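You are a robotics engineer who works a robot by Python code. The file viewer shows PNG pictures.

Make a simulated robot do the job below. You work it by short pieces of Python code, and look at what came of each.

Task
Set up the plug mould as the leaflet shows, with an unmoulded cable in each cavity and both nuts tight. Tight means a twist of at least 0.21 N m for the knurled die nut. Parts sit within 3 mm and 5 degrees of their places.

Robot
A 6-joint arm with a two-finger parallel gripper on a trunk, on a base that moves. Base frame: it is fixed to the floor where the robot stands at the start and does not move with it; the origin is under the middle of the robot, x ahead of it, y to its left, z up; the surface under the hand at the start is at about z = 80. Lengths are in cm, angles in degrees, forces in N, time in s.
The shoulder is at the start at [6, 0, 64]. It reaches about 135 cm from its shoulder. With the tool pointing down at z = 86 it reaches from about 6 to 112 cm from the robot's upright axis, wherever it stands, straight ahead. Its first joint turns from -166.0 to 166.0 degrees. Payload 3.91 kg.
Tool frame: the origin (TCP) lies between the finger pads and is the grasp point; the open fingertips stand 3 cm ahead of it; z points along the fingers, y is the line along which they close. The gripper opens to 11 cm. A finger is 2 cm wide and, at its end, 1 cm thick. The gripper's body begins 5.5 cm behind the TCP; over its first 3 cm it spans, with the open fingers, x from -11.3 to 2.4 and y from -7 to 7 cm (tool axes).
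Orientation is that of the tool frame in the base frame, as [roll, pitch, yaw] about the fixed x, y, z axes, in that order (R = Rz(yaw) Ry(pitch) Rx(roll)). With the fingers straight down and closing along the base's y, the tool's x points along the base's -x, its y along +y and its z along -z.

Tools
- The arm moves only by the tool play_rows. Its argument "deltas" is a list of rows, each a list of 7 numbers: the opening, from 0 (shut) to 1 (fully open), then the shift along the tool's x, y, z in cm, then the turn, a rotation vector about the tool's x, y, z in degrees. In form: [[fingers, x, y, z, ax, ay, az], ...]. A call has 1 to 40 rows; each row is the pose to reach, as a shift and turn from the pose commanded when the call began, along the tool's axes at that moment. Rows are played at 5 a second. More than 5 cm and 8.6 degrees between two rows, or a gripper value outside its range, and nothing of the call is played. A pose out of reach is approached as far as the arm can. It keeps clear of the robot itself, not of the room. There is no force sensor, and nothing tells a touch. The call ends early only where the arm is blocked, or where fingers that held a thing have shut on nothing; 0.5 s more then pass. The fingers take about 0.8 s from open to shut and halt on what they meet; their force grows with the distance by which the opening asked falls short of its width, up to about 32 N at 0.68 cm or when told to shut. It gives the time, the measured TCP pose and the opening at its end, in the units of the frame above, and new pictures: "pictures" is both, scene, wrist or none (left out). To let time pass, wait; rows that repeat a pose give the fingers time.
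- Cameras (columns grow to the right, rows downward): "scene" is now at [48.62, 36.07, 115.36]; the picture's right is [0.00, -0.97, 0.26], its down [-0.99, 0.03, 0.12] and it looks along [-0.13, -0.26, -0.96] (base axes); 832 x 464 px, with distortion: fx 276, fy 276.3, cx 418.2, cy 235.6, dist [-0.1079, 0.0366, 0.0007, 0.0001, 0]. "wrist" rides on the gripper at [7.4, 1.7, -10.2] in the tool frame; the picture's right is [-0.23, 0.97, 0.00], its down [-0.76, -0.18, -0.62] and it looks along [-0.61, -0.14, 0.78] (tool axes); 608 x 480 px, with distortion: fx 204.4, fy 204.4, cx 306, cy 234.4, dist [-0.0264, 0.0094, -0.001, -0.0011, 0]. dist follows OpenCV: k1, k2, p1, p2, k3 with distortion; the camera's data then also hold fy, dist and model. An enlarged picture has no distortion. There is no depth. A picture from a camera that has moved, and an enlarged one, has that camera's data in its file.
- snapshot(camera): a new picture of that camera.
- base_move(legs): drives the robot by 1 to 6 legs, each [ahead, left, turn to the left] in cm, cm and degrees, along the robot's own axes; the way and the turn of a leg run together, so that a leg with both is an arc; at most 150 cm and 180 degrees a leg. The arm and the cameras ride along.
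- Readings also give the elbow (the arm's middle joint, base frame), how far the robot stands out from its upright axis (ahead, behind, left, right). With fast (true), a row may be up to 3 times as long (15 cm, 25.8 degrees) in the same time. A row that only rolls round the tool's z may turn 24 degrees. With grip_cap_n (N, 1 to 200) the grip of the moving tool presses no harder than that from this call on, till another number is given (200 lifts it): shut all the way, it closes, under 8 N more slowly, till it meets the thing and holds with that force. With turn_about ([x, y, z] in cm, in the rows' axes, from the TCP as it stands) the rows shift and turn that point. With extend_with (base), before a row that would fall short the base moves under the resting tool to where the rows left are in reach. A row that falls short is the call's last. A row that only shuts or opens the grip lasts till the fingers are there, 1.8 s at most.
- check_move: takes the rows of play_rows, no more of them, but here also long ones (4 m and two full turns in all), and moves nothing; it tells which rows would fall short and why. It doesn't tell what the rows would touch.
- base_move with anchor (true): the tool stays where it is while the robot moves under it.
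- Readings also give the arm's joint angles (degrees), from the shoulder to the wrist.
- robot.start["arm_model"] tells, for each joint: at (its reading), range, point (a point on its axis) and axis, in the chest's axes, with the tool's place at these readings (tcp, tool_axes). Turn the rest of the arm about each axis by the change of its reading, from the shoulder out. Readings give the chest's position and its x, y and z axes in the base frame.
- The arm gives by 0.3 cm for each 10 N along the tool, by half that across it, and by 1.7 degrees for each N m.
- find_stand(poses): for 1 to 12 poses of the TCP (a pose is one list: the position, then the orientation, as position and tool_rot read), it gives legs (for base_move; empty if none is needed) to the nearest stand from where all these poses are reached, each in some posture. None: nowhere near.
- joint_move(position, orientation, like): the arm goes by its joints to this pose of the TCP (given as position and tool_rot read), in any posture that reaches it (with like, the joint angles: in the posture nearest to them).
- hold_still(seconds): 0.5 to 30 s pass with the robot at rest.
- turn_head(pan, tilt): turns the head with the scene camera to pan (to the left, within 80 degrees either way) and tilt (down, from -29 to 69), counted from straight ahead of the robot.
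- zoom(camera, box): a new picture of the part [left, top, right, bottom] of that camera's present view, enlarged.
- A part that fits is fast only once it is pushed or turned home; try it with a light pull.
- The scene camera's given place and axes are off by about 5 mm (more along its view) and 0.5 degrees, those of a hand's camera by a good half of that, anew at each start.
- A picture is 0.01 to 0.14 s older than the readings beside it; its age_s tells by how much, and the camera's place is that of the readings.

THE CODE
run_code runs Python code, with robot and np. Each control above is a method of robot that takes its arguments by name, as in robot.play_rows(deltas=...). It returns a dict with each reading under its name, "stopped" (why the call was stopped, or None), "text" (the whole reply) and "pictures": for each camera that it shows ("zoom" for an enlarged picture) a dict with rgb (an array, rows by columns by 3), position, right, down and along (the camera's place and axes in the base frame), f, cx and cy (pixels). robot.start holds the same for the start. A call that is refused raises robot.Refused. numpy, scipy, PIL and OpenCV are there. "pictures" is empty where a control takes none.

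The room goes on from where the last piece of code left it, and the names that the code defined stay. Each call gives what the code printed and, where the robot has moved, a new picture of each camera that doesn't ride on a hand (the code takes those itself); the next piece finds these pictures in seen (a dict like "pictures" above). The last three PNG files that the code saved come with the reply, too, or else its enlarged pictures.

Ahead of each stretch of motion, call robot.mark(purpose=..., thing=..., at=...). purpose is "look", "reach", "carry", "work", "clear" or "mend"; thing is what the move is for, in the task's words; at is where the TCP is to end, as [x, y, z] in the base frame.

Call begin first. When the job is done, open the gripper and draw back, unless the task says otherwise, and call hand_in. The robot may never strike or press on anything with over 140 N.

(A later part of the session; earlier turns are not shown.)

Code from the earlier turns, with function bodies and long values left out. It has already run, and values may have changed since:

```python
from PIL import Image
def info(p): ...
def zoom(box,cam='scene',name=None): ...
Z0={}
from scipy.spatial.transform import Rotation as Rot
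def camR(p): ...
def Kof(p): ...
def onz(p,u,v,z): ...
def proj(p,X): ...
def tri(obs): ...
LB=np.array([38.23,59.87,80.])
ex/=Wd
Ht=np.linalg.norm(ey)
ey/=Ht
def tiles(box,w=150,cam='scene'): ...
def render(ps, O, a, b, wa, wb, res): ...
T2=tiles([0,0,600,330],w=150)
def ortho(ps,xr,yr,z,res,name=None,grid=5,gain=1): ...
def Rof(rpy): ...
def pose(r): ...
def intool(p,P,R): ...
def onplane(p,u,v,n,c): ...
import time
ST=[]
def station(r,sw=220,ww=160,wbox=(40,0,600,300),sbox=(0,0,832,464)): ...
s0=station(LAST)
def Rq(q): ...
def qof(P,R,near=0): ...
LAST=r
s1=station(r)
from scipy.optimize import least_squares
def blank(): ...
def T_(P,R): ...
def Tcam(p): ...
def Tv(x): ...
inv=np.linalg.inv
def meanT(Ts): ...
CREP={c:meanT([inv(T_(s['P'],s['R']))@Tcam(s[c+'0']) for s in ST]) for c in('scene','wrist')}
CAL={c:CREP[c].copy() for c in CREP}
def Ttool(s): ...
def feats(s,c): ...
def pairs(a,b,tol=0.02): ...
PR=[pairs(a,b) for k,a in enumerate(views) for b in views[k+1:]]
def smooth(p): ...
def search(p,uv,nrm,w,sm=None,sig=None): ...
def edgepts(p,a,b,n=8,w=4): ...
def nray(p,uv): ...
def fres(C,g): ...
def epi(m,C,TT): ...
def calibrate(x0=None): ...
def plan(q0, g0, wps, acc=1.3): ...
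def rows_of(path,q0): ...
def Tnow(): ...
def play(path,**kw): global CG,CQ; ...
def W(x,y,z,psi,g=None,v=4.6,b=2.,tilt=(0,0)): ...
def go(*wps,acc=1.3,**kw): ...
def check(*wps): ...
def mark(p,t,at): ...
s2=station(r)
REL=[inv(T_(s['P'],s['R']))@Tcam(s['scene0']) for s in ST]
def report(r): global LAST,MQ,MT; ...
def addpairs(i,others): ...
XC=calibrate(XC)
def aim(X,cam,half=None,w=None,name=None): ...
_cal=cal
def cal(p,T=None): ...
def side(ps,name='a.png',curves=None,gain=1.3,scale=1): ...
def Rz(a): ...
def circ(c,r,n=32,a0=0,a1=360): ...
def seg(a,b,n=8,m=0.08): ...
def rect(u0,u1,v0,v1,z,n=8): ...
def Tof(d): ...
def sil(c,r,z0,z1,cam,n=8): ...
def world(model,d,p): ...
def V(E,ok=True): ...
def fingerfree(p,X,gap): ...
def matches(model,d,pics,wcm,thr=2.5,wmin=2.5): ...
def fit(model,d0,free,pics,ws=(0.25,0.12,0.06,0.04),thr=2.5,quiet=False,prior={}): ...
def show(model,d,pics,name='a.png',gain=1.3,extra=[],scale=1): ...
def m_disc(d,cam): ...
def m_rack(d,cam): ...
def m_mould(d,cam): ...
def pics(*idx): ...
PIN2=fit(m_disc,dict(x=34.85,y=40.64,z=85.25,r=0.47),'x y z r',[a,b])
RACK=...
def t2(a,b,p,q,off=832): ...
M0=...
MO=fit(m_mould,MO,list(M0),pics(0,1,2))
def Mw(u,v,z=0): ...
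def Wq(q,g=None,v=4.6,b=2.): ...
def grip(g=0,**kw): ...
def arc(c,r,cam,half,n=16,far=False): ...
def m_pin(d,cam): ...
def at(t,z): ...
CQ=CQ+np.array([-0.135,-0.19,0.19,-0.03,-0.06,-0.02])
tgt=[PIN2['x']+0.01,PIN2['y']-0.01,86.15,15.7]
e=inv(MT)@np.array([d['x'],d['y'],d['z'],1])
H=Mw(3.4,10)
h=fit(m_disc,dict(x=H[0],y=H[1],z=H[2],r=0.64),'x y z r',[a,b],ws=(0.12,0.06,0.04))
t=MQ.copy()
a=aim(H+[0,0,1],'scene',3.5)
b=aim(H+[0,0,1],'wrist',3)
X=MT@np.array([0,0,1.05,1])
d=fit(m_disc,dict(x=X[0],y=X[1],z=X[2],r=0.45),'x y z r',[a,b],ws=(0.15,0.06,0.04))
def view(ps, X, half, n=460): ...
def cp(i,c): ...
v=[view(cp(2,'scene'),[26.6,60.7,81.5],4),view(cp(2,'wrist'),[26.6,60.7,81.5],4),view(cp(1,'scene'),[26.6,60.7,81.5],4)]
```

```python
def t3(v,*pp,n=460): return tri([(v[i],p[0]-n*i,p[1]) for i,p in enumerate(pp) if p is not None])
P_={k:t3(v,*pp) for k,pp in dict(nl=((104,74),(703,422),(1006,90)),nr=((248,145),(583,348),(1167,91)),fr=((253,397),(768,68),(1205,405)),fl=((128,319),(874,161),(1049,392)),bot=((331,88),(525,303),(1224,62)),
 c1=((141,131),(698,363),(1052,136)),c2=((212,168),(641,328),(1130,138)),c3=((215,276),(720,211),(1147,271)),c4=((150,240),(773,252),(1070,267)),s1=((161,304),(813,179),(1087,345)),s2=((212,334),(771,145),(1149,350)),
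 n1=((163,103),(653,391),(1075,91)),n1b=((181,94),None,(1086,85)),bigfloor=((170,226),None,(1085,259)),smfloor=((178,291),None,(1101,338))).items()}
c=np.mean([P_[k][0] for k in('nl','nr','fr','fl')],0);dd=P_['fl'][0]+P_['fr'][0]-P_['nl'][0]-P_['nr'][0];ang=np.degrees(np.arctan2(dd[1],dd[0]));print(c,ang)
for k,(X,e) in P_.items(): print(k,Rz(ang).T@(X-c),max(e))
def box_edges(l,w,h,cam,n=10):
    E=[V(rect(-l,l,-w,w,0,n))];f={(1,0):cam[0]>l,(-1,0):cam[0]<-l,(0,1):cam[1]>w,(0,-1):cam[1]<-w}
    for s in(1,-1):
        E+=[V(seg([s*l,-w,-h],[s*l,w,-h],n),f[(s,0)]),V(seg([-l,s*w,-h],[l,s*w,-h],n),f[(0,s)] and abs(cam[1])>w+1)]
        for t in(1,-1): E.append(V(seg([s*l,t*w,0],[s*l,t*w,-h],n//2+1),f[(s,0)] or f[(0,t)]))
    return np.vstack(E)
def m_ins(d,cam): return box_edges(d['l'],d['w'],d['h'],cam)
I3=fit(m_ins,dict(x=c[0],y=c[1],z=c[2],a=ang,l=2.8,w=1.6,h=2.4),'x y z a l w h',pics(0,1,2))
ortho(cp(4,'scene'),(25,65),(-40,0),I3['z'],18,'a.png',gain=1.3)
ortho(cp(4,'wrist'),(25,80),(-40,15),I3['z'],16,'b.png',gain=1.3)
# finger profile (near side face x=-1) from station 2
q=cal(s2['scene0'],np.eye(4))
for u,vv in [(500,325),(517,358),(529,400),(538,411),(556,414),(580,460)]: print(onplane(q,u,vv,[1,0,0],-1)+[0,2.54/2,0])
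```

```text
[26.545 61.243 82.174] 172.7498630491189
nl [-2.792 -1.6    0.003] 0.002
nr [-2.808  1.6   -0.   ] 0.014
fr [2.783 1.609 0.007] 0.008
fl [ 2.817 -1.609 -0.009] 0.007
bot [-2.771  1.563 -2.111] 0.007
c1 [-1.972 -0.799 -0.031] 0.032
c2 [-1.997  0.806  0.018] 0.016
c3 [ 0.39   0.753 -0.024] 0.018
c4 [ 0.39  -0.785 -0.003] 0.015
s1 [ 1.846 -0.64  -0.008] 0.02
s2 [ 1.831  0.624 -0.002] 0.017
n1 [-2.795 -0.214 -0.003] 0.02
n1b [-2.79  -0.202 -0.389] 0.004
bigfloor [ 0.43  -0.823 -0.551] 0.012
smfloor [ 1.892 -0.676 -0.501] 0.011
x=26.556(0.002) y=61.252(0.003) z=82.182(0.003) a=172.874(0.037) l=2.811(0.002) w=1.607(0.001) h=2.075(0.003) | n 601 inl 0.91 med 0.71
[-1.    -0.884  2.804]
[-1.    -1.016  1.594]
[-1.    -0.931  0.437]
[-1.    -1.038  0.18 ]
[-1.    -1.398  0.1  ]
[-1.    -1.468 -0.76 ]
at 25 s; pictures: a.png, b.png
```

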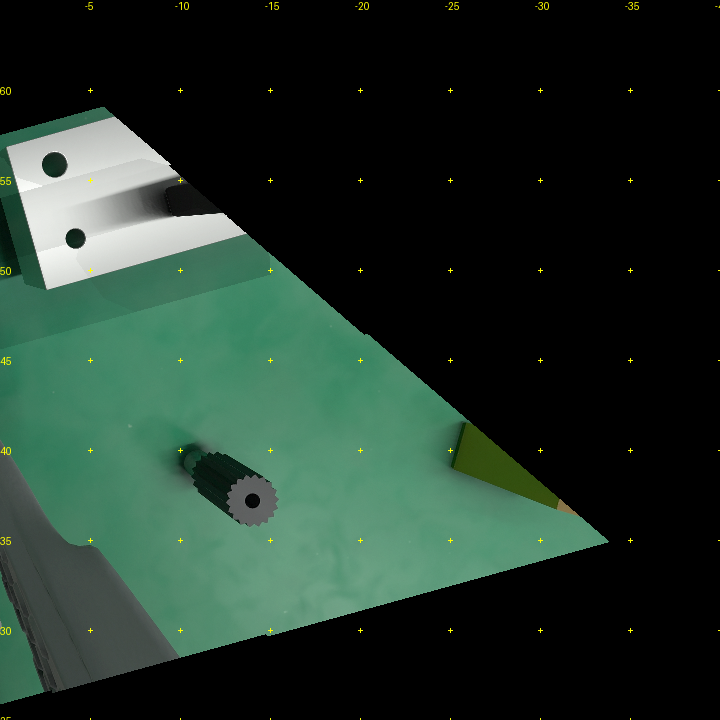

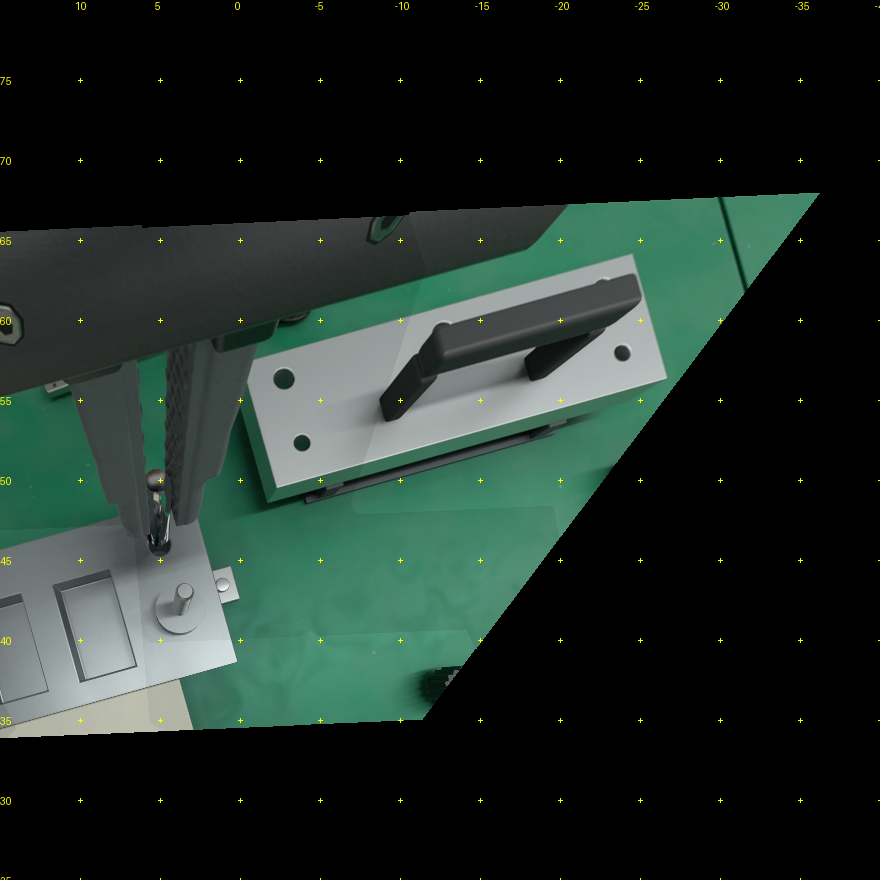

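```python
def m_floor(d,cam):
    E=[]
    for k in(-1,0,1):
        c=k*5.2
        E.append(V(seg([-2.9,c-.6,-d['dp']],[-2.9,c+.6,-d['dp']]),cam[0]>0 and abs(cam[1]-c)<6));E.append(V(seg([2.9,c-.6,-d['dp']],[2.9,c+.6,-d['dp']]),cam[0]<0 and abs(cam[1]-c)<6))
        for s in(1,-1): E.append(V(seg([-1.2,c+s*1.7,-d['dp']],[1.2,c+s*1.7,-d['dp']]),s*(cam[1]-c)<0))
    return np.vstack(E)
for dp in(1.0,1.15,1.3): fit(m_floor,{**MO,'dp':dp},'dp',pics(0,4,5),ws=(0.15,0.06))
def m_boss(d,cam): return np.vstack([circ([d['su'],s*10,d['bh']],d['br'],24) for s in(1,-1)]+[circ([d['su'],s*10,d['sh']],d['sr'],16) for s in(1,-1)])
BO=fit(m_boss,{**MO,'su':-0.6,'bh':1,'br':1.3,'sh':4.4,'sr':0.3},'su bh br sh sr',pics(0,1,2,4,5))
q=cal(s0['scene0']);A=onz(q,415,367.5,0);B=onz(q,456,463,0);nn=Rz(15.7)@[0,1,0];print('wall',A@nn,B@nn,'table edge',onz(q,316,382,80.1)@nn,'ins',np.array([I3['x'],I3['y'],0])@nn)
q=cal(s1['scene0']);print(onz(q,403,327,0)@nn,onz(q,457,463,0)@nn)
# other inserts, from the first head pose (same mount error)
def cal_head(p):
    T=Tcam(p)@inv(CREP['scene'])@CAL['scene'];q=dict(p);q['position']=T[:3,3];q['right'],q['down'],q['along']=T[:3,0],T[:3,1],T[:3,2];q['cam']='scene';return q
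q=cal_head(Z0['ins'])
for cs in([(466,81),(462,143),(535,134),(539,74)],[(560,338),(543,392),(483,371),(501,317)]):
    X=np.array([onz(q,*c,82.18) for c in cs]);dd=X[2]+X[3]-X[0]-X[1];print(X.mean(0),np.degrees(np.arctan2(dd[1],dd[0])),np.linalg.norm(dd)/2)
q=cal_head(Z0['mould']);print(onz(q,228,230,83.92),onz(q,582,103,83.92))
```

```text
dp=1.234(0.002) | n 257 inl 0.63 med 1.10
dp=1.240(0.002) | n 273 inl 0.68 med 0.97
dp=1.244(0.001) | n 289 inl 0.62 med 1.17
su=-0.585(0.002) bh=1.038(0.002) br=1.291(0.002) sh=4.348(0.002) sr=0.302(0.002) | n 555 inl 0.80 med 0.90
wall 65.43087755880399 65.54378801031193 table edge 57.18870328894019 ins 51.78036316087287
65.42667683318237 67.4863201721153
[ 51.078 -29.391  82.18 ] -84.93899988658954 5.645004443083125
[ 37.48  -34.073  82.18 ] 74.25256159108811 5.535234562580072
[39.798 24.268 83.92 ] [45.204  5.03  83.92 ]
at 25 s; pictures: none, as the robot has not moved
```

```python
OFF=np.array([-0.05,0.03,-0.05,-0.05,-0.03,-0.07])
mark('clear','guide pin',at(CQ,93))
play([np.r_[at(CQ,87.45),2.3]]*2)
tgt=[I3['x'],I3['y'],84.48,I3['a']]
w=[Wq(at(CQ+OFF,90),v=3,b=0),Wq(at(CQ+OFF,95),b=(3,6)),Wq(at(tgt,92),4.4,b=(6,4.5)),Wq(at(tgt,86.5),4.4,b=0),Wq(tgt,4.2,v=1.5)]
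check(*w)
mark('reach','mould insert',tgt)
r=go(*w)
X=np.array([I3['x'],I3['y'],I3['z']])
a=aim(X+[0,0,-0.5],'scene',5.5);b=aim(X+[0,0,-0.5],'wrist',4.5)
d=fit(m_ins,I3,'x y z a',[a,b]);e=inv(MT)@np.array([d['x'],d['y'],d['z'],1]);print(e)
show(m_ins,d,[a,b])
```

```text
t 26.1 stop None | meas [39.715 24.318 87.349 15.664 -0.014 -0.031] | meas-cmd [-0.073  0.066 -0.101 -0.036 -0.014 -0.031] | read-meas [ 0.035 -0.018 -0.039] | gap 2.29 | J [-29.1, -7.2, 0.0, 118.2, -0.1, 68.8, 13.5]
26 every row is in reach
26 rows
t 32.0 stop None | meas [ 26.57   61.345  85.169 172.875  -0.823   0.224] | meas-cmd [-0.036  0.123  0.639 -0.049 -0.853  0.154] | read-meas [-0.01   0.055 -0.029] | gap 4.22 | J [-63.5, 11.1, 0.0, 100.0, -0.3, 69.5, -109.2]
x=26.768(0.005) y=61.237(0.005) z=82.285(0.006) a=175.062(0.108) | n 23 inl 0.87 med 0.44
[0.216 0.04  2.884 1.   ]
at 32 s; pictures: scene, a.png
```

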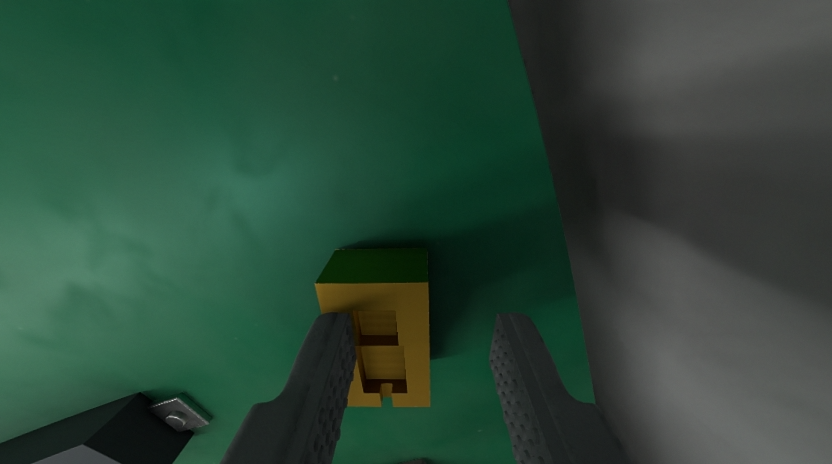

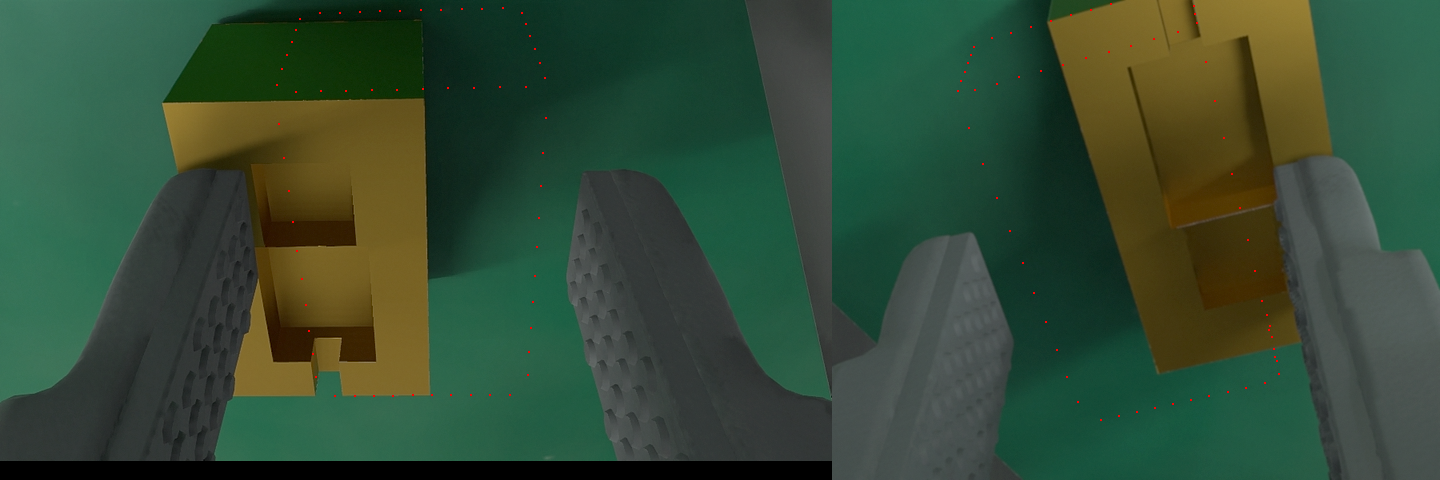

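```python
print(LAST['text'])
s6=station(LAST)
for s in ST[-3:]: print(inv(T_(s['P'],s['R']))@Tcam(s['scene0']));print(inv(T_(s['P'],s['R']))@Tcam(s['wrist0']))
def m_fing(d,cam):
    g=d['g']/2+0.05;E=[]
    for s in(1,-1): E+=[seg([-1,s*g,3],[1,s*g,3],8,0),seg([-1,s*g,3],[-1,s*g,0],8,0),seg([1,s*g,3],[1,s*g,0],8,0)]
    return np.vstack(E)
a_=_cal(a,np.eye(4));b_=_cal(b,np.eye(4))
show(m_fing,dict(x=0,y=0,z=0,g=4.22),[a_,b_],'a.png')
ortho(cp(6,'scene'),(5,55),(30,72),80.1,16,'b.png',gain=1.3)
ortho(cp(6,'wrist'),(5,55),(30,72),80.1,16,'c.png',gain=1.3)
```

```text
time_s: 32.0
position: [26.56, 61.4, 85.14]
tool_rot: [179.2, 0.0, -7.3]
finger_gap: 4.22
joint angles: [-63.5, 11.1, 0.0, 100.0, -0.3, 69.5, -109.2]
elbow: [2.96, 14.24, 121.26]
joints allow a turn about the tool's z of: [280.0, -60.0]
robot x, y, heading: [-10.21, 0.0, -0.1]
stands out: [46.5, 30.5, 68.2, 30.5]
chest position: [-4.08, 0.11, 63.99]
chest axes: [[1.0, 0.0001, -0.0014], [-0.0001, 1.0, -0.0015], [0.0014, 0.0015, 1.0]]
head pan, tilt: [0.0, 24.9]
station 6 25 12 27.1 s
[[ 0.     0.907  0.421 -6.802]
 [-1.     0.    -0.    -0.031]
 [-0.    -0.421  0.907 -3.5  ]
 [ 0.     0.     0.     1.   ]]
[[ -0.226  -0.761  -0.608   7.375]
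 [  0.974  -0.177  -0.141   1.698]
 [ -0.     -0.624   0.782 -10.246]
 [  0.      0.      0.      1.   ]]
[[ 0.002  0.907  0.421 -6.906]
 [-1.     0.002  0.001 -0.027]
 [ 0.    -0.421  0.907 -3.432]
 [ 0.     0.     0.     1.   ]]
[[ -0.228  -0.761  -0.607   7.251]
 [  0.974  -0.179  -0.142   1.745]
 [ -0.     -0.623   0.782 -10.2  ]
 [  0.      0.      0.      1.   ]]
[[-0.002  0.907  0.421 -6.817]
 [-1.    -0.001 -0.001  0.035]
 [-0.001 -0.421  0.907 -3.49 ]
 [ 0.     0.     0.     1.   ]]
[[ -0.226  -0.761  -0.608   7.385]
 [  0.974  -0.177  -0.14    1.839]
 [ -0.     -0.624   0.781 -10.295]
 [  0.      0.      0.      1.   ]]
at 32 s; pictures: a.png, b.png, c.png
```

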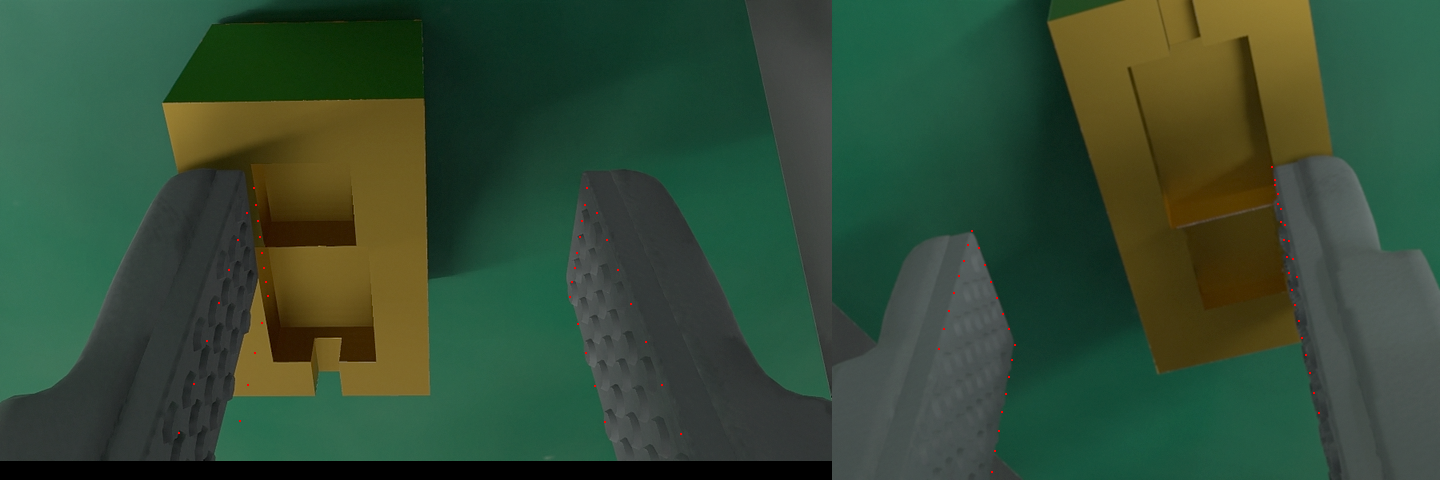

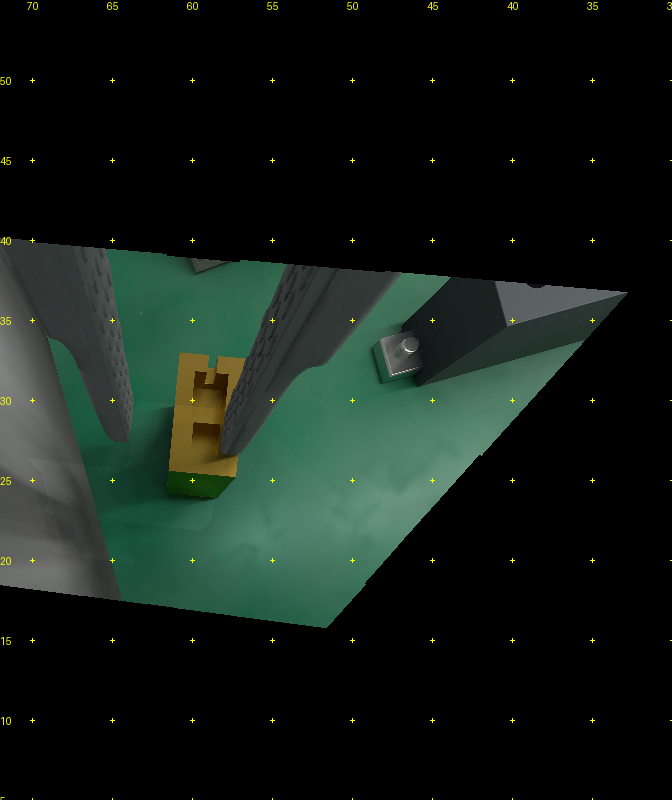

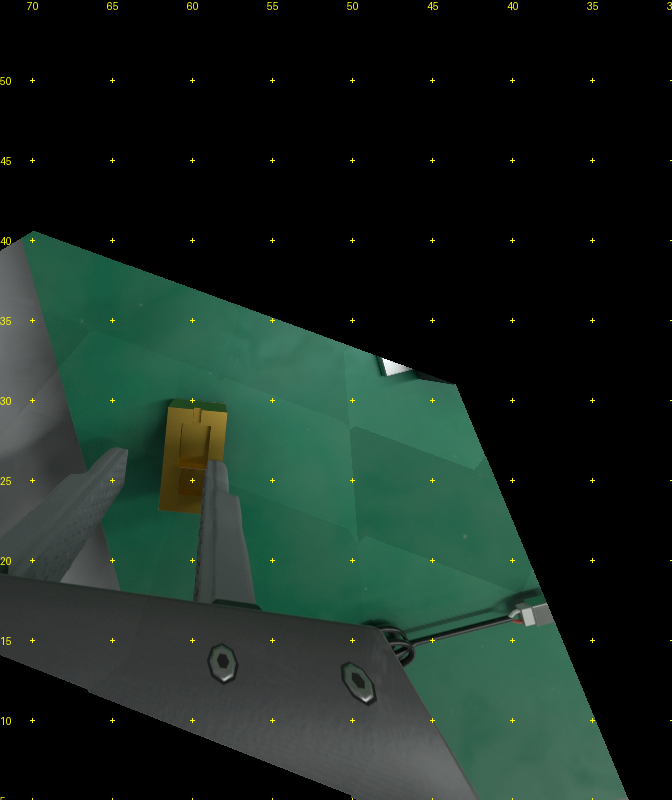

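```python
for s in ST[:6]: s['CAL']={k:v.copy() for k,v in CAL.items()}
def cal(p,T=None,C=None):
    if C is None: C=ST[p['st']].get('CAL',CAL) if 'st' in p else CAL
    if T is None: T=p['Trep']@inv(CREP['scene']) if 'Trep' in p else Ttool(ST[p['st']])
    Tc=T@C[p['cam']];q=dict(p);q['position']=Tc[:3,3];q['right'],q['down'],q['along']=Tc[:3,0],Tc[:3,1],Tc[:3,2];q['Tt']=T;return q
def fingerfree(p,X,gap):
    if p.get('nomask'): return np.ones(len(X),bool)
    Ti=inv(p['Tt'] if 'Tt' in p else Tcam(p)@inv(CAL[p['cam']]));o=Ti[:3,:3]@p['position']+Ti[:3,3];Y=X@Ti[:3,:3].T+Ti[:3,3];D=Y-o;ok=np.ones(len(X),bool)
    bx=[([-1.08,gap/2-0.05,-0.3],[1.08,gap/2+1.15,3.08]),([-1.15,gap/2-0.05,-6],[1.15,gap/2+1.7,0.3])]
    bx+=[([l[0],-h[1],l[2]],[h[0],-l[1],h[2]]) for l,h in bx]+[([-2.4,-7,-9],[2.45,7,-5.45])]
    for l,h in bx:
        t0=(np.array(l)-o)/(D+1e-12);t1=(np.array(h)-o)/(D+1e-12);a=np.minimum(t0,t1).max(1);b=np.maximum(t0,t1).min(1)
        ok&=~((a<b)&(a<1)&(b>0))
    return ok
def m_fing(d,cam):
    g=d['g']/2+d['k'];E=[];n=np.sign(cam[0]);A=d['fa'];C=d['fc']
    for s in(1,-1):
        ins=(g-s*cam[1])>1.5
        E+=[V(seg([-A,s*g,C],[A,s*g,C],8,0.15),ins),V(seg([n*A,s*(g+0.08),C],[n*A,s*(g+0.3),C],6,0))]
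        E+=[V(seg([n*A*0.8,s*(g+d['ft']),2.0],[n*A*0.8,s*(g+d['ft2']),0.8],8,0))]
    return np.vstack(E)
def toolpics(i,cams=('scene','wrist'),C=None): return [dict(cal(p,np.eye(4),C),nomask=True) for c in cams for p in ST[i][c]]
F0=dict(x=0,y=0,z=0,k=0.06,fa=0.97,fc=2.99,ft=0.97,ft2=0.95)
for i in(2,3,4,5):
    f=fit(m_fing,{**F0,'g':ST[i]['gap']},'y fc ft ft2',toolpics(i,['scene']),ws=(0.08,0.04,0.03))
    f=fit(m_fing,{**F0,'g':ST[i]['gap']},'y fc ft ft2',toolpics(i,['wrist']),ws=(0.08,0.04,0.03))
f=fit(m_fing,{**F0,'g':ST[6]['gap']},'y fc ft ft2',toolpics(6,['wrist']),ws=(0.08,0.04,0.03))
f=fit(m_fing,{**F0,'g':ST[6]['gap'],'x':-0.25,'y':0.06},'x y ft ft2',toolpics(6,['scene']),ws=(0.08,0.04,0.03))
X=np.array([onz(b,1049-832,20,82.18),onz(b,1158-832,374,82.18)]);dd=X[1]-X[0];an=np.degrees(np.arctan2(dd[1],dd[0]));c=X.mean(0)+Rz(an)@[0,1.6,0];print(c,an,np.linalg.norm(dd))
I3=fit(m_ins,{**I3,'x':c[0],'y':c[1],'a':an},'x y z a',cp(6,'wrist'))
d=fit(m_ins,I3,'x y z a',cp(6,'scene'),ws=(0.4,0.25,0.12,0.06))
show(m_ins,I3,[a,b])
```

```text
y=0.033(0.002) fc=3.023(0.003) ft=1.106(0.004) ft2=1.046(0.004) | n 101 inl 1.00 med 0.61
y=-0.014(0.003) fc=3.032(0.006) ft=1.131(0.007) ft2=1.036(0.009) | n 68 inl 0.93 med 0.33
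y=-0.048(2.887) fc=3.023(0.004) ft=1.019(2.887) ft2=0.949(2.887) | n 37 inl 1.00 med 0.21
y=0.003(0.004) fc=3.045(0.004) ft=1.059(0.006) ft2=0.995(0.010) | n 77 inl 0.94 med 0.18
y=-0.047(2.887) fc=3.018(0.004) ft=1.007(2.887) ft2=0.960(2.887) | n 42 inl 1.00 med 0.29
y=-0.012(0.005) fc=3.036(0.006) ft=1.127(0.008) ft2=0.956(0.011) | n 70 inl 0.89 med 0.49
y=-0.055(2.887) fc=3.019(0.004) ft=1.023(2.887) ft2=0.952(2.887) | n 41 inl 1.00 med 0.18
y=0.004(0.003) fc=3.035(0.006) ft=1.103(0.005) ft2=1.066(0.006) | n 95 inl 0.78 med 0.67
y=0.011(0.004) fc=3.052(0.006) ft=1.014(0.007) ft2=0.982(0.009) | n 58 inl 0.98 med 0.13
x=-0.330(0.003) y=0.084(0.002) ft=0.868(0.050) ft2=1.037(0.019) | n 82 inl 0.70 med 0.41
[27.168 59.797 82.18 ] 174.28375702801878 5.609374391363779
x=27.147(0.005) y=59.831(0.003) z=82.100(0.011) a=174.472(0.099) | n 80 inl 0.84 med 0.39
x=26.873(0.004) y=59.761(0.002) z=82.129(0.006) a=174.598(0.059) | n 102 inl 1.00 med 0.29
at 32 s; pictures: a.png
```

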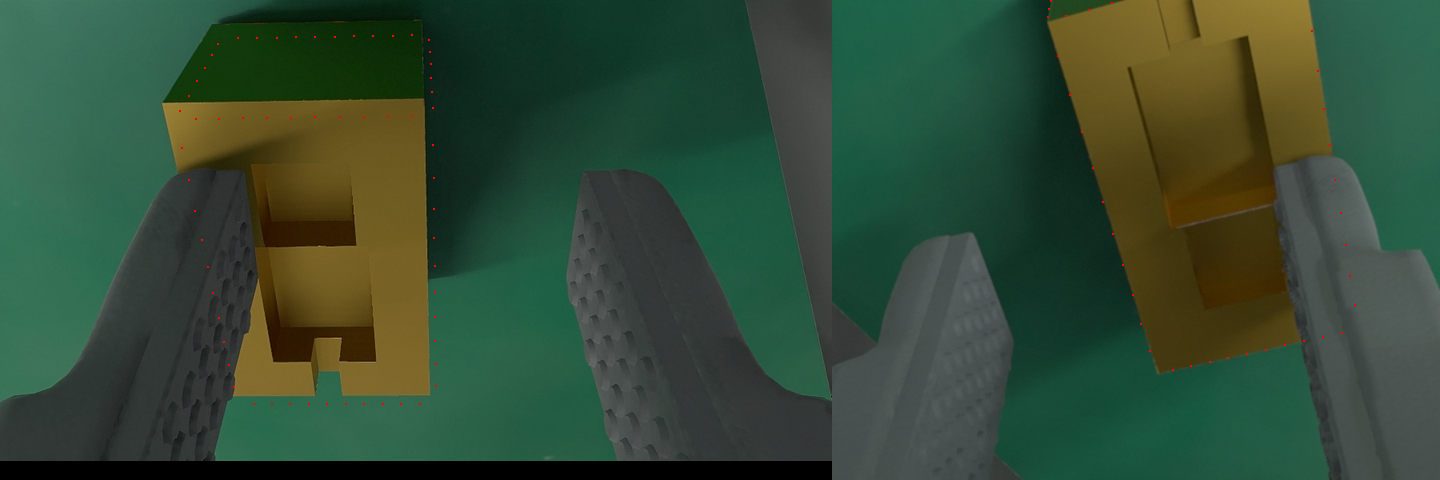

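```python
tgt=[27.15,59.83,84.45,174.5]
mark('mend','mould insert',tgt)
r=go(Wq(at(CQ+OFF,86.2),v=1.5,b=0.5),Wq(at(tgt,86.2),v=1.5,b=0.5),Wq(tgt,v=1.0))
s7=station(LAST)
d=fit(m_ins,I3,'x y z a',cp(7,'wrist'));print(inv(MT)@np.array([d['x'],d['y'],d['z'],1]))
d2=fit(m_ins,I3,'x y z a',cp(7,'scene'),ws=(0.4,0.25,0.12,0.06))
f=fit(m_fing,{**F0,'g':ST[7]['gap'],'x':-0.25,'y':0.06,'fc':3.02,'ft':1.03,'ft2':0.98},'x y',toolpics(7,['scene']),ws=(0.08,0.04,0.03))
X=np.array([d['x'],d['y'],d['z']]);a=aim(X+[0,0,-0.5],'scene',5.5);b=aim(X+[0,0,-0.5],'wrist',4.5)
show(m_ins,d,[a,b])
```

```text
5 rows
t 34.2 stop None | meas [ 27.161  59.697  84.535 174.489  -0.141   0.243] | meas-cmd [-0.039 -0.103  0.035 -0.061 -0.171  0.173] | read-meas [ 0.079  0.063 -0.035] | gap 4.14 | J [-62.4, 9.9, 0.0, 102.2, 0.1, 67.9, -112.1]
station 7 25 12 27.7 s
x=27.156(0.005) y=59.831(0.002) z=82.117(0.010) a=174.491(0.049) | n 119 inl 0.92 med 0.36
[-0.008 -0.14   2.418  1.   ]
x=26.873(0.004) y=59.750(0.001) z=82.136(0.004) a=174.561(0.047) | n 130 inl 1.00 med 0.49
x=-0.303(0.002) y=0.109(0.002) | n 81 inl 0.83 med 0.29
at 34 s; pictures: scene, a.png
```

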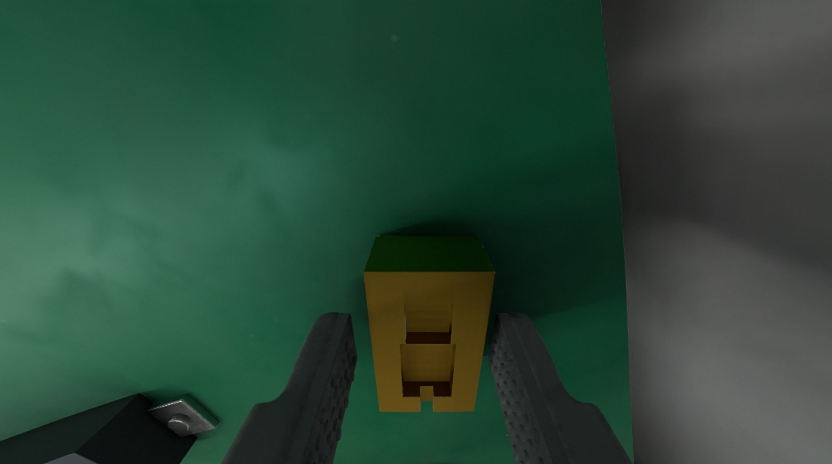

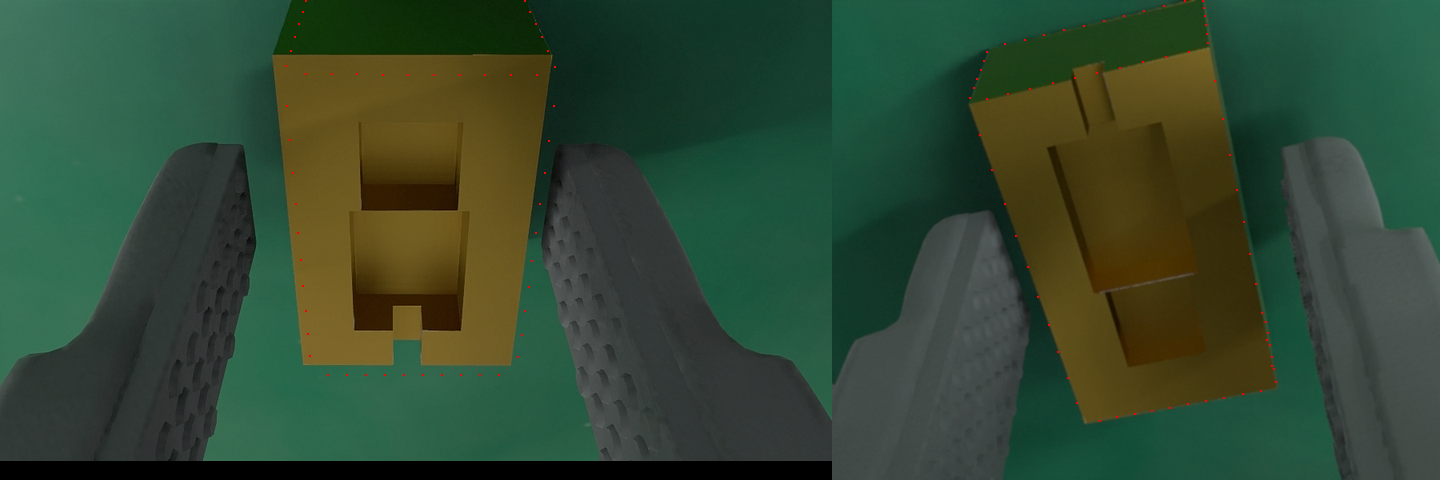

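```python
mark('carry','mould insert',Mw(0,5.2,3.3))
grip(0)
OFF=np.array([-0.04,0.03,-0.07,-0.04,-0.02,-0.03])
H=Mw(0,5.2);t=[H[0]+0.02,H[1]-0.03,0,15.7]
r=go(Wq(at(CQ+OFF,85.5),v=2,b=0),Wq(at(CQ+OFF,95),b=(8,6)),Wq(at(t,95),b=(6,3)),Wq(at(t,89.0),v=2.5),acc=1.0)
s8=station(LAST)
f=fit(m_fing,{**F0,'g':s8['gap'],'x':-0.12,'y':0.04,'fc':3.02,'ft':1.03,'ft2':0.98},'x y',toolpics(8,['scene']),ws=(0.2,0.08,0.04,0.03))
X=(MT@np.array([0,0,2.41,1]))[:3];d0={**I3,'x':X[0],'y':X[1],'z':X[2],'a':MQ[3]}
d=fit(m_ins,d0,'x y z a tx ty',cp(8,'wrist'));d2=fit(m_ins,d0,'x y z a tx ty',cp(8,'scene'),ws=(0.4,0.25,0.12,0.06))
mo=fit(m_mould,MO,'x y z a',cp(8,'wrist'));mo2=fit(m_mould,MO,'x y z a',cp(8,'scene'))
a=aim(H+[0,0,1.2],'scene',6.5);b=aim(H+[0,0,1.2],'wrist',5)
show(m_ins,d,[a,b],extra=[(m_mould,mo)])
```

```text
t 34.7 stop None | meas [ 27.159  59.713  84.533 174.494  -0.216   0.269] | meas-cmd [-0.041 -0.087  0.033 -0.056 -0.246  0.199] | read-meas [ 0.071  0.057 -0.033] | gap 3.17 | J [-62.4, 9.9, 0.0, 102.2, 0.1, 68.0, -112.0]
27 rows
t 40.5 stop None | meas [37.917 18.622 89.116 15.658  0.203  0.093] | meas-cmd [ 0.054 -0.114  0.046 -0.082  0.183  0.063] | read-meas [ 0.113 -0.042  0.094] | gap 3.18 | J [-23.8, -11.7, 0.0, 120.5, 0.2, 71.2, 8.2]
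station 8 25 12 27.5 s
x=-0.157(0.004) y=0.042(0.002) | n 54 inl 0.89 med 0.51
x=37.923(0.005) y=18.643(0.004) z=86.696(0.011) a=15.741(0.098) tx=0.100(0.220) ty=0.613(0.130) | n 80 inl 0.95 med 0.26
x=37.880(0.003) y=18.664(0.002) z=86.720(0.004) a=15.638(0.052) tx=-0.049(0.111) ty=0.280(0.054) | n 108 inl 1.00 med 0.15
x=39.216(0.002) y=13.781(0.002) z=83.946(0.003) a=15.697(0.018) | n 281 inl 0.72 med 1.31
x=39.199(0.002) y=13.792(0.001) z=83.937(0.001) a=15.703(0.016) | n 276 inl 0.83 med 0.76
at 40 s; pictures: scene, a.png
```

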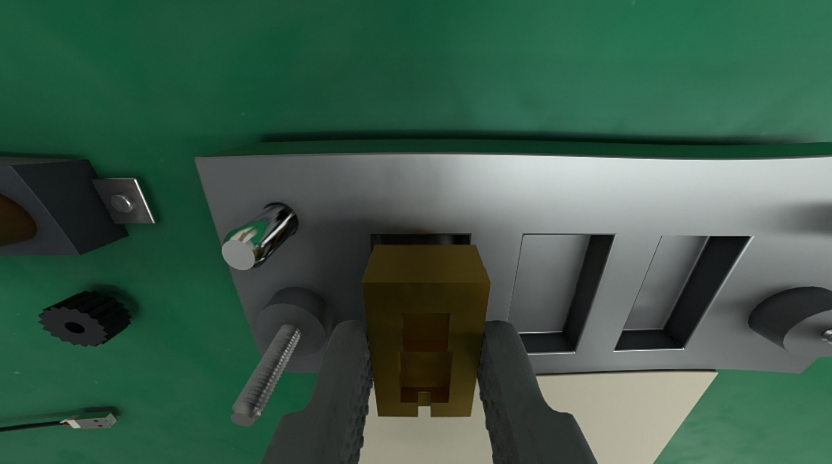

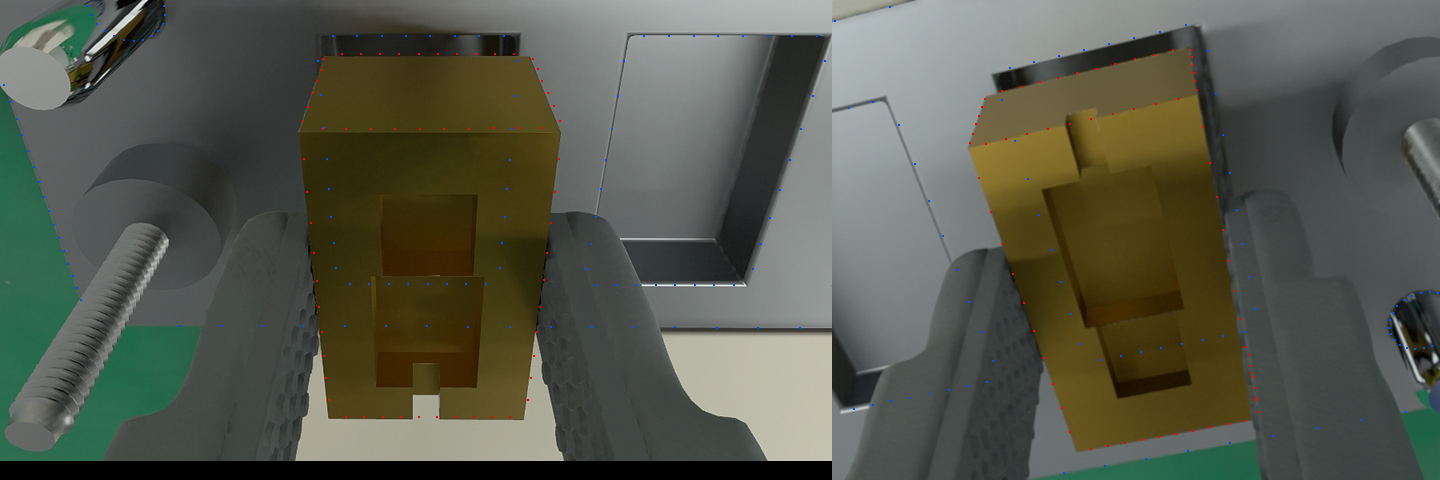

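```python
CREP['scene']=meanT(REL);print(len(REL),CREP['scene'][:3,3])
XK=np.r_[XC[:12],0.134,0.065,0,0]
def camT(T,cam,x):
    Tc=T@CREP[cam]@Tv(x[:6] if cam=='scene' else x[6:12])
    if cam=='scene':
        Tc=Tc.copy();Tc[:2,3]+=x[12:14];Tc[:3,:3]=Rot.from_rotvec([x[14],x[15],0],degrees=True).as_matrix()@Tc[:3,:3]
    return Tc
def cal(p,T=None,x=None):
    if T is None: T=p['Trep']@inv(CREP['scene']) if 'Trep' in p else Ttool(ST[p['st']])
    Tc=camT(T,p['cam'],XK if x is None else x);q=dict(p);q['position']=Tc[:3,3];q['right'],q['down'],q['along']=Tc[:3,0],Tc[:3,1],Tc[:3,2];q['Tt']=T;return q
def pairs(a,b,tol=0.01):
    (Na,Da),(Nb,Db)=feats(ST[a[0]],a[1]),feats(ST[b[0]],b[1])
    if len(Na)<5 or len(Nb)<5: return None
    Ta=camT(Ttool(ST[a[0]]),a[1],XK);Tb=camT(Ttool(ST[b[0]]),b[1],XK)
    da=Na@Ta[:3,:3].T;db=Nb@Tb[:3,:3].T;t=Tb[:3,3]-Ta[:3,3]
    n=np.cross(da,t);n/=np.linalg.norm(n,axis=1,keepdims=True)
    S=Da@Db.T; S[np.abs(n@db.T)>tol]=0
    j=S.argmax(1);i=np.arange(len(j));s1=S[i,j];ok=(S.argmax(0)[j]==i)
    S2=np.where((Nb[j]@Nb.T)>np.cos(0.004),0,S).max(1)
    ok&=(np.sqrt(np.maximum(2-2*s1,0))<0.75*np.sqrt(np.maximum(2-2*S2,0)))&(s1>0.9)
    i=i[ok];j=j[ok];A=da[i];B=db[j];c=(A*B).sum(1)
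    la=(A@t-c*(B@t))/(1-c*c+1e-12);X=Ta[:3,3]+A*la[:,None]
    ok=(la>4)&(la<80)&(X[:,2]>79.5)
    return dict(a=a,b=b,Na=Na[i][ok],Nb=Nb[j][ok],X=X[ok])
# keep the start equal to the old calibration at yaw 12
Tq=T_(np.zeros(3),Rq([0,0,0,12,0,0]));Cw=Tq@CAL['scene'];Cw[:2,3]-=XK[12:14];D_=inv(Tq@CREP['scene'])@Cw
XK[:3]=D_[:3,3];XK[3:6]=Rot.from_matrix(D_[:3,:3]).as_rotvec(degrees=True)
for i,o in[(3,[0,1]),(4,[0,1]),(5,[0,1,2]),(7,[0,1,2]),(8,[0,4,5])]: addpairs(i,o)
PR=[m for m in PR if m and len(m['X'])>=4]
def joint(objs,it=2):
    global XK
    TT=[Ttool(s) for s in ST]
    for rnd in range(it):
        MM=[matches(mod,d,pics(*idx),[0.08,0.04][min(rnd,1)],thr=4) for mod,d,fr,idx in objs]
        def res(z):
            x=z[:16];CT={(i,c):camT(TT[i],c,x) for i in range(len(ST)) for c in('scene','wrist')}
            out=[fres({c:inv(TT[0])@CT[(0,c)] for c in('scene','wrist')},z[16:20])/0.005,x/np.array([.6,.6,.8,.7,.7,.7]*2+[.5,.5,.5,.5]),(z[16:20]-[1,5.55,3,0.06])/[0.02,0.03,0.005,0.02]]
            for m in PR:
                Ta,Tb=CT[m['a']],CT[m['b']];A=m['Na']@Ta[:3,:3].T;B=m['Nb']@Tb[:3,:3].T;t=Tb[:3,3]-Ta[:3,3];t=t/np.linalg.norm(t)
                out.append((np.cross(A,B)@t)/np.sqrt((np.cross(A,t)**2).sum(1)+(np.cross(B,t)**2).sum(1))/0.0006)
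            k=20
            for (mod,d,fr,idx),M in zip(objs,MM):
                dd={**d,**dict(zip(fr,z[k:k+len(fr)]))};k+=len(fr);cache={}
                for p,i,e,n,s in M:
                    key=(p['st'],p['cam'])
                    if key not in cache:
                        Tc=CT[key];c=(world(mod,dd,p)[0]-Tc[:3,3])@Tc[:3,:3];cache[key]=c[:,:2]/c[:,2:]
                    out.append(((cache[key][i]*p['f']+[p['cx'],p['cy']]-e)*n).sum(1)*s/np.hypot(0.02,0.4*s))
            return np.concatenate(out)
        z=np.r_[XK,1,5.55,3,0.06,np.concatenate([[d[k] for k in fr] for mod,d,fr,idx in objs])]
        so=least_squares(res,z,loss='cauchy',f_scale=[3,1.2][min(rnd,1)],max_nfev=15);z=so.x;XK=z[:16].copy();k=20
        for mod,d,fr,idx in objs: d.update(zip(fr,map(float,z[k:k+len(fr)])));k+=len(fr)
    print(z[:20]);print(np.sqrt(np.diag(np.linalg.pinv(so.jac.T@so.jac)))[:20],np.median(abs(so.fun)))
    for mod,d,fr,idx in objs: print({k:round(d[k],3) for k in fr})
t0=time.time()
I3b=dict(I3,z=82.13);Ih=dict(d2)
joint([(m_mould,MO,list(M0),[0,1,2,4,5,8]),(m_rack,RACK,'x y z a w l'.split(),[0,1,2,3,5,7]),(m_ins,I3b,'x y z a l w h'.split(),[7]),(m_ins,Ih,'x y z a tx ty l w h'.split(),[8])])
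print(time.time()-t0)
d=fit(m_ins,Ih,'x y z a tx ty',cp(8,'wrist'));d2=fit(m_ins,Ih,'x y z a tx ty',cp(8,'scene'))
mo=fit(m_mould,MO,'x y z a',cp(8,'wrist'));mo2=fit(m_mould,MO,'x y z a',cp(8,'scene'));print(Mw(0,5.2));blank()
```

```text
17 [-6.847 -0.002 -3.474]
[-0.171  0.174  0.268  0.241 -0.205 -0.094  0.115  0.041  0.236 -0.037  0.243 -0.083  0.126  0.061 -0.058  0.06   0.925  5.603  2.999 -0.12 ]
[0.003 0.006 0.008 0.014 0.015 0.007 0.002 0.005 0.007 0.004 0.004 0.004 0.006 0.003 0.017 0.015 0.007 0.006 0.005 0.023] 0.42576997184152865
{'x': 39.246, 'y': 13.733, 'z': 83.91, 'a': 15.66, 'u0': -4.175, 'u1': 5.541, 'l': 12.454, 'pl': 2.871, 'pw': 1.699, 'pp': 5.194, 'hu': 3.399, 'hv': 9.99, 'hr': 0.631}
{'x': 34.831, 'y': 40.518, 'z': 82.113, 'a': 15.666, 'w': 1.995, 'l': 5.999}
{'x': 27.147, 'y': 59.876, 'z': 82.082, 'a': 174.519, 'l': 2.814, 'w': 1.612, 'h': 2.062}
{'x': 37.913, 'y': 18.601, 'z': 86.711, 'a': 15.652, 'tx': 0.057, 'ty': 0.375, 'l': 2.801, 'w': 1.602, 'h': 2.099}
18.34265971183777
x=37.914(0.005) y=18.604(0.004) z=86.709(0.010) a=15.727(0.092) tx=-0.018(0.216) ty=0.388(0.125) | n 81 inl 0.99 med 0.24
x=37.914(0.003) y=18.604(0.002) z=86.713(0.004) a=15.625(0.054) tx=-0.090(0.110) ty=0.292(0.053) | n 106 inl 1.00 med 0.17
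x=39.243(0.002) y=13.732(0.001) z=83.915(0.003) a=15.732(0.016) | n 280 inl 0.79 med 0.43
x=39.231(0.002) y=13.721(0.001) z=83.910(0.001) a=15.655(0.017) | n 279 inl 0.87 med 0.47
[37.843 18.74  83.91 ]
at 40 s; pictures: a.png
```

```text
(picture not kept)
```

```python
MT=Tnow();MQ=qof(MT[:3,3],MT[:3,:3],CQ[3]);OFF=MQ-CQ
INS=dict(l=2.8,w=1.6,h=2.1)
def goal_for(d,Tgoal):
    Tg=Tgoal@inv(Tof(d))@MT;return qof(Tg[:3,3],Tg[:3,:3],MQ[3])
def seat(t,zabove,press,v=0.5,tol=0.06):
    global OFF
    OFF=MQ-CQ
    go(Wq(at(t,t[2]+zabove),v=0.6));e=MQ-at(t,t[2]+zabove);print('err',e)
    OFF=MQ-CQ
    if np.hypot(*e[:2])>tol: return go(Wq(at(t,t[2]+zabove-0.05),v=0.15,b=0.02),Wq(at(t,t[2]-press),v=v),acc=0.3)
    return go(Wq(at(t,t[2]-press),v=v),acc=0.4)
H=np.array([37.835,18.735,84.81]);t=goal_for(Ih,T_(H,Rz(15.68)));print(t,MQ)
r=seat(t,1.45,0.2)
def insfit(X,a0,free='x y z a tx ty',name='a.png',hs=6,ws=(0.25,0.12,0.06,0.04)):
    X=np.array(X);a=aim(X+[0,0,-0.5],'scene',hs+1);b=aim(X+[0,0,-0.5],'wrist',hs-1)
    d=fit(m_ins,dict(INS,x=X[0],y=X[1],z=X[2],a=a0),free,[a,b],ws=ws);show(m_ins,d,[a,b],name);return d
def m_instop(d,cam): return rect(-2.8,2.8,-1.6,1.6,0,14)
def instop(X,name='a.png'):
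    X=np.array(X);a=aim(X,'scene',7);b=aim(X,'wrist',5)
    d=fit(m_instop,dict(x=X[0],y=X[1],z=X[2],a=15.68),'x y z a tx ty',[a,b]);show(m_instop,d,[a,b],name);return d
d=instop(H)
```

```text
[37.823 18.723 87.197 15.651  0.087 -0.233] [37.917 18.587 89.098 15.623  0.144  0.142]
2 rows
t 41.2 stop None | meas [37.751 18.787 88.592 15.655  0.212 -0.236] | meas-cmd [-0.018 -0.086 -0.027 -0.113  0.249  0.109] | read-meas [-0.061 -0.077  0.028] | gap 3.18 | J [-24.2, -11.8, 0.0, 121.1, 0.1, 70.3, 8.5]
err [-0.072  0.064 -0.055  0.003  0.124 -0.003]
6 rows
t 42.7 stop None | meas [37.834 18.766 87.317 15.648 -0.155 -0.296] | meas-cmd [-0.007 -0.044  0.293 -0.116  0.006  0.046] | read-meas [ 0.036 -0.026 -0.067] | gap 3.18 | J [-24.3, -11.3, 0.0, 122.1, -0.3, 68.9, 8.8]
x=37.850(0.002) y=18.773(0.003) z=84.930(0.002) a=15.715(0.063) tx=-0.465(0.155) ty=-0.090(0.065) | n 84 inl 1.00 med 0.12
at 43 s; pictures: scene, a.png
```

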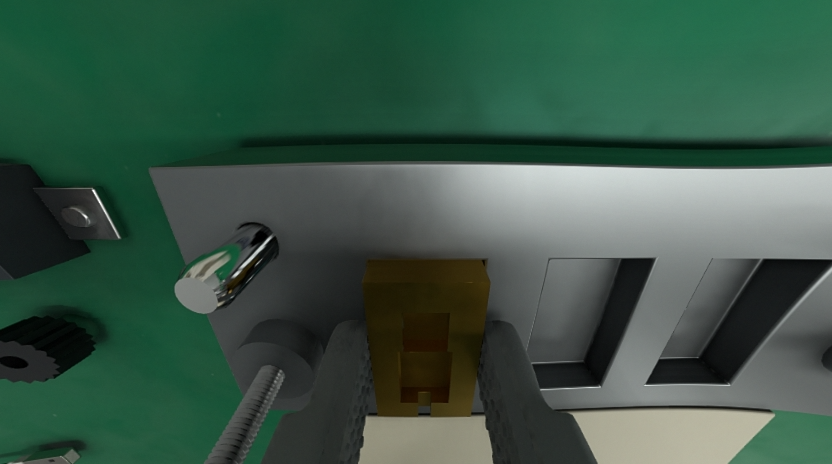

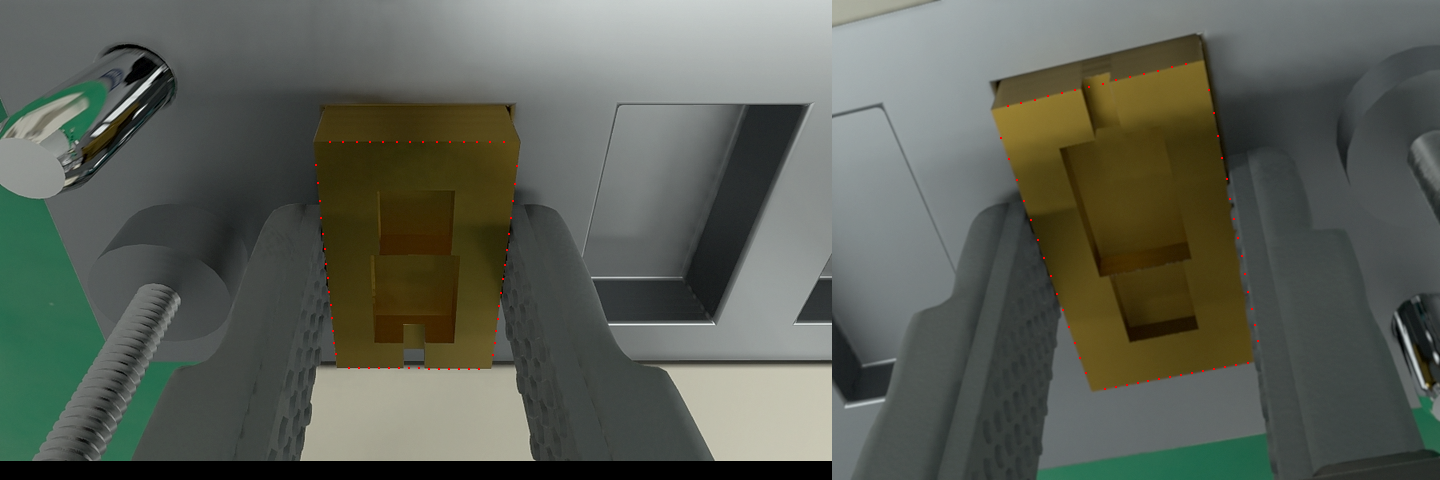

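```python
a=aim(Mw(-2,-0.8,-0.6),'scene',2.5);b=aim(Mw(2,-0.8,-0.6),'wrist',2.5)
def m_pk(d,cam): return np.vstack([rect(-2.9,2.9,-1.7,1.7,-d['dp'],20)])
show(m_pk,{**MO,'dp':0},[a,b],extra=[(m_pk,{**MO,'dp':1.08}),(m_pk,{**MO,'dp':1.25})])
Image.fromarray(render(T2,LB+ey*(Ht*0.6-1.8)+ex*4.6,ex,-ey,7.4,4.8,190)).save('b.png')
```

```text
at 43 s; pictures: a.png, b.png
```

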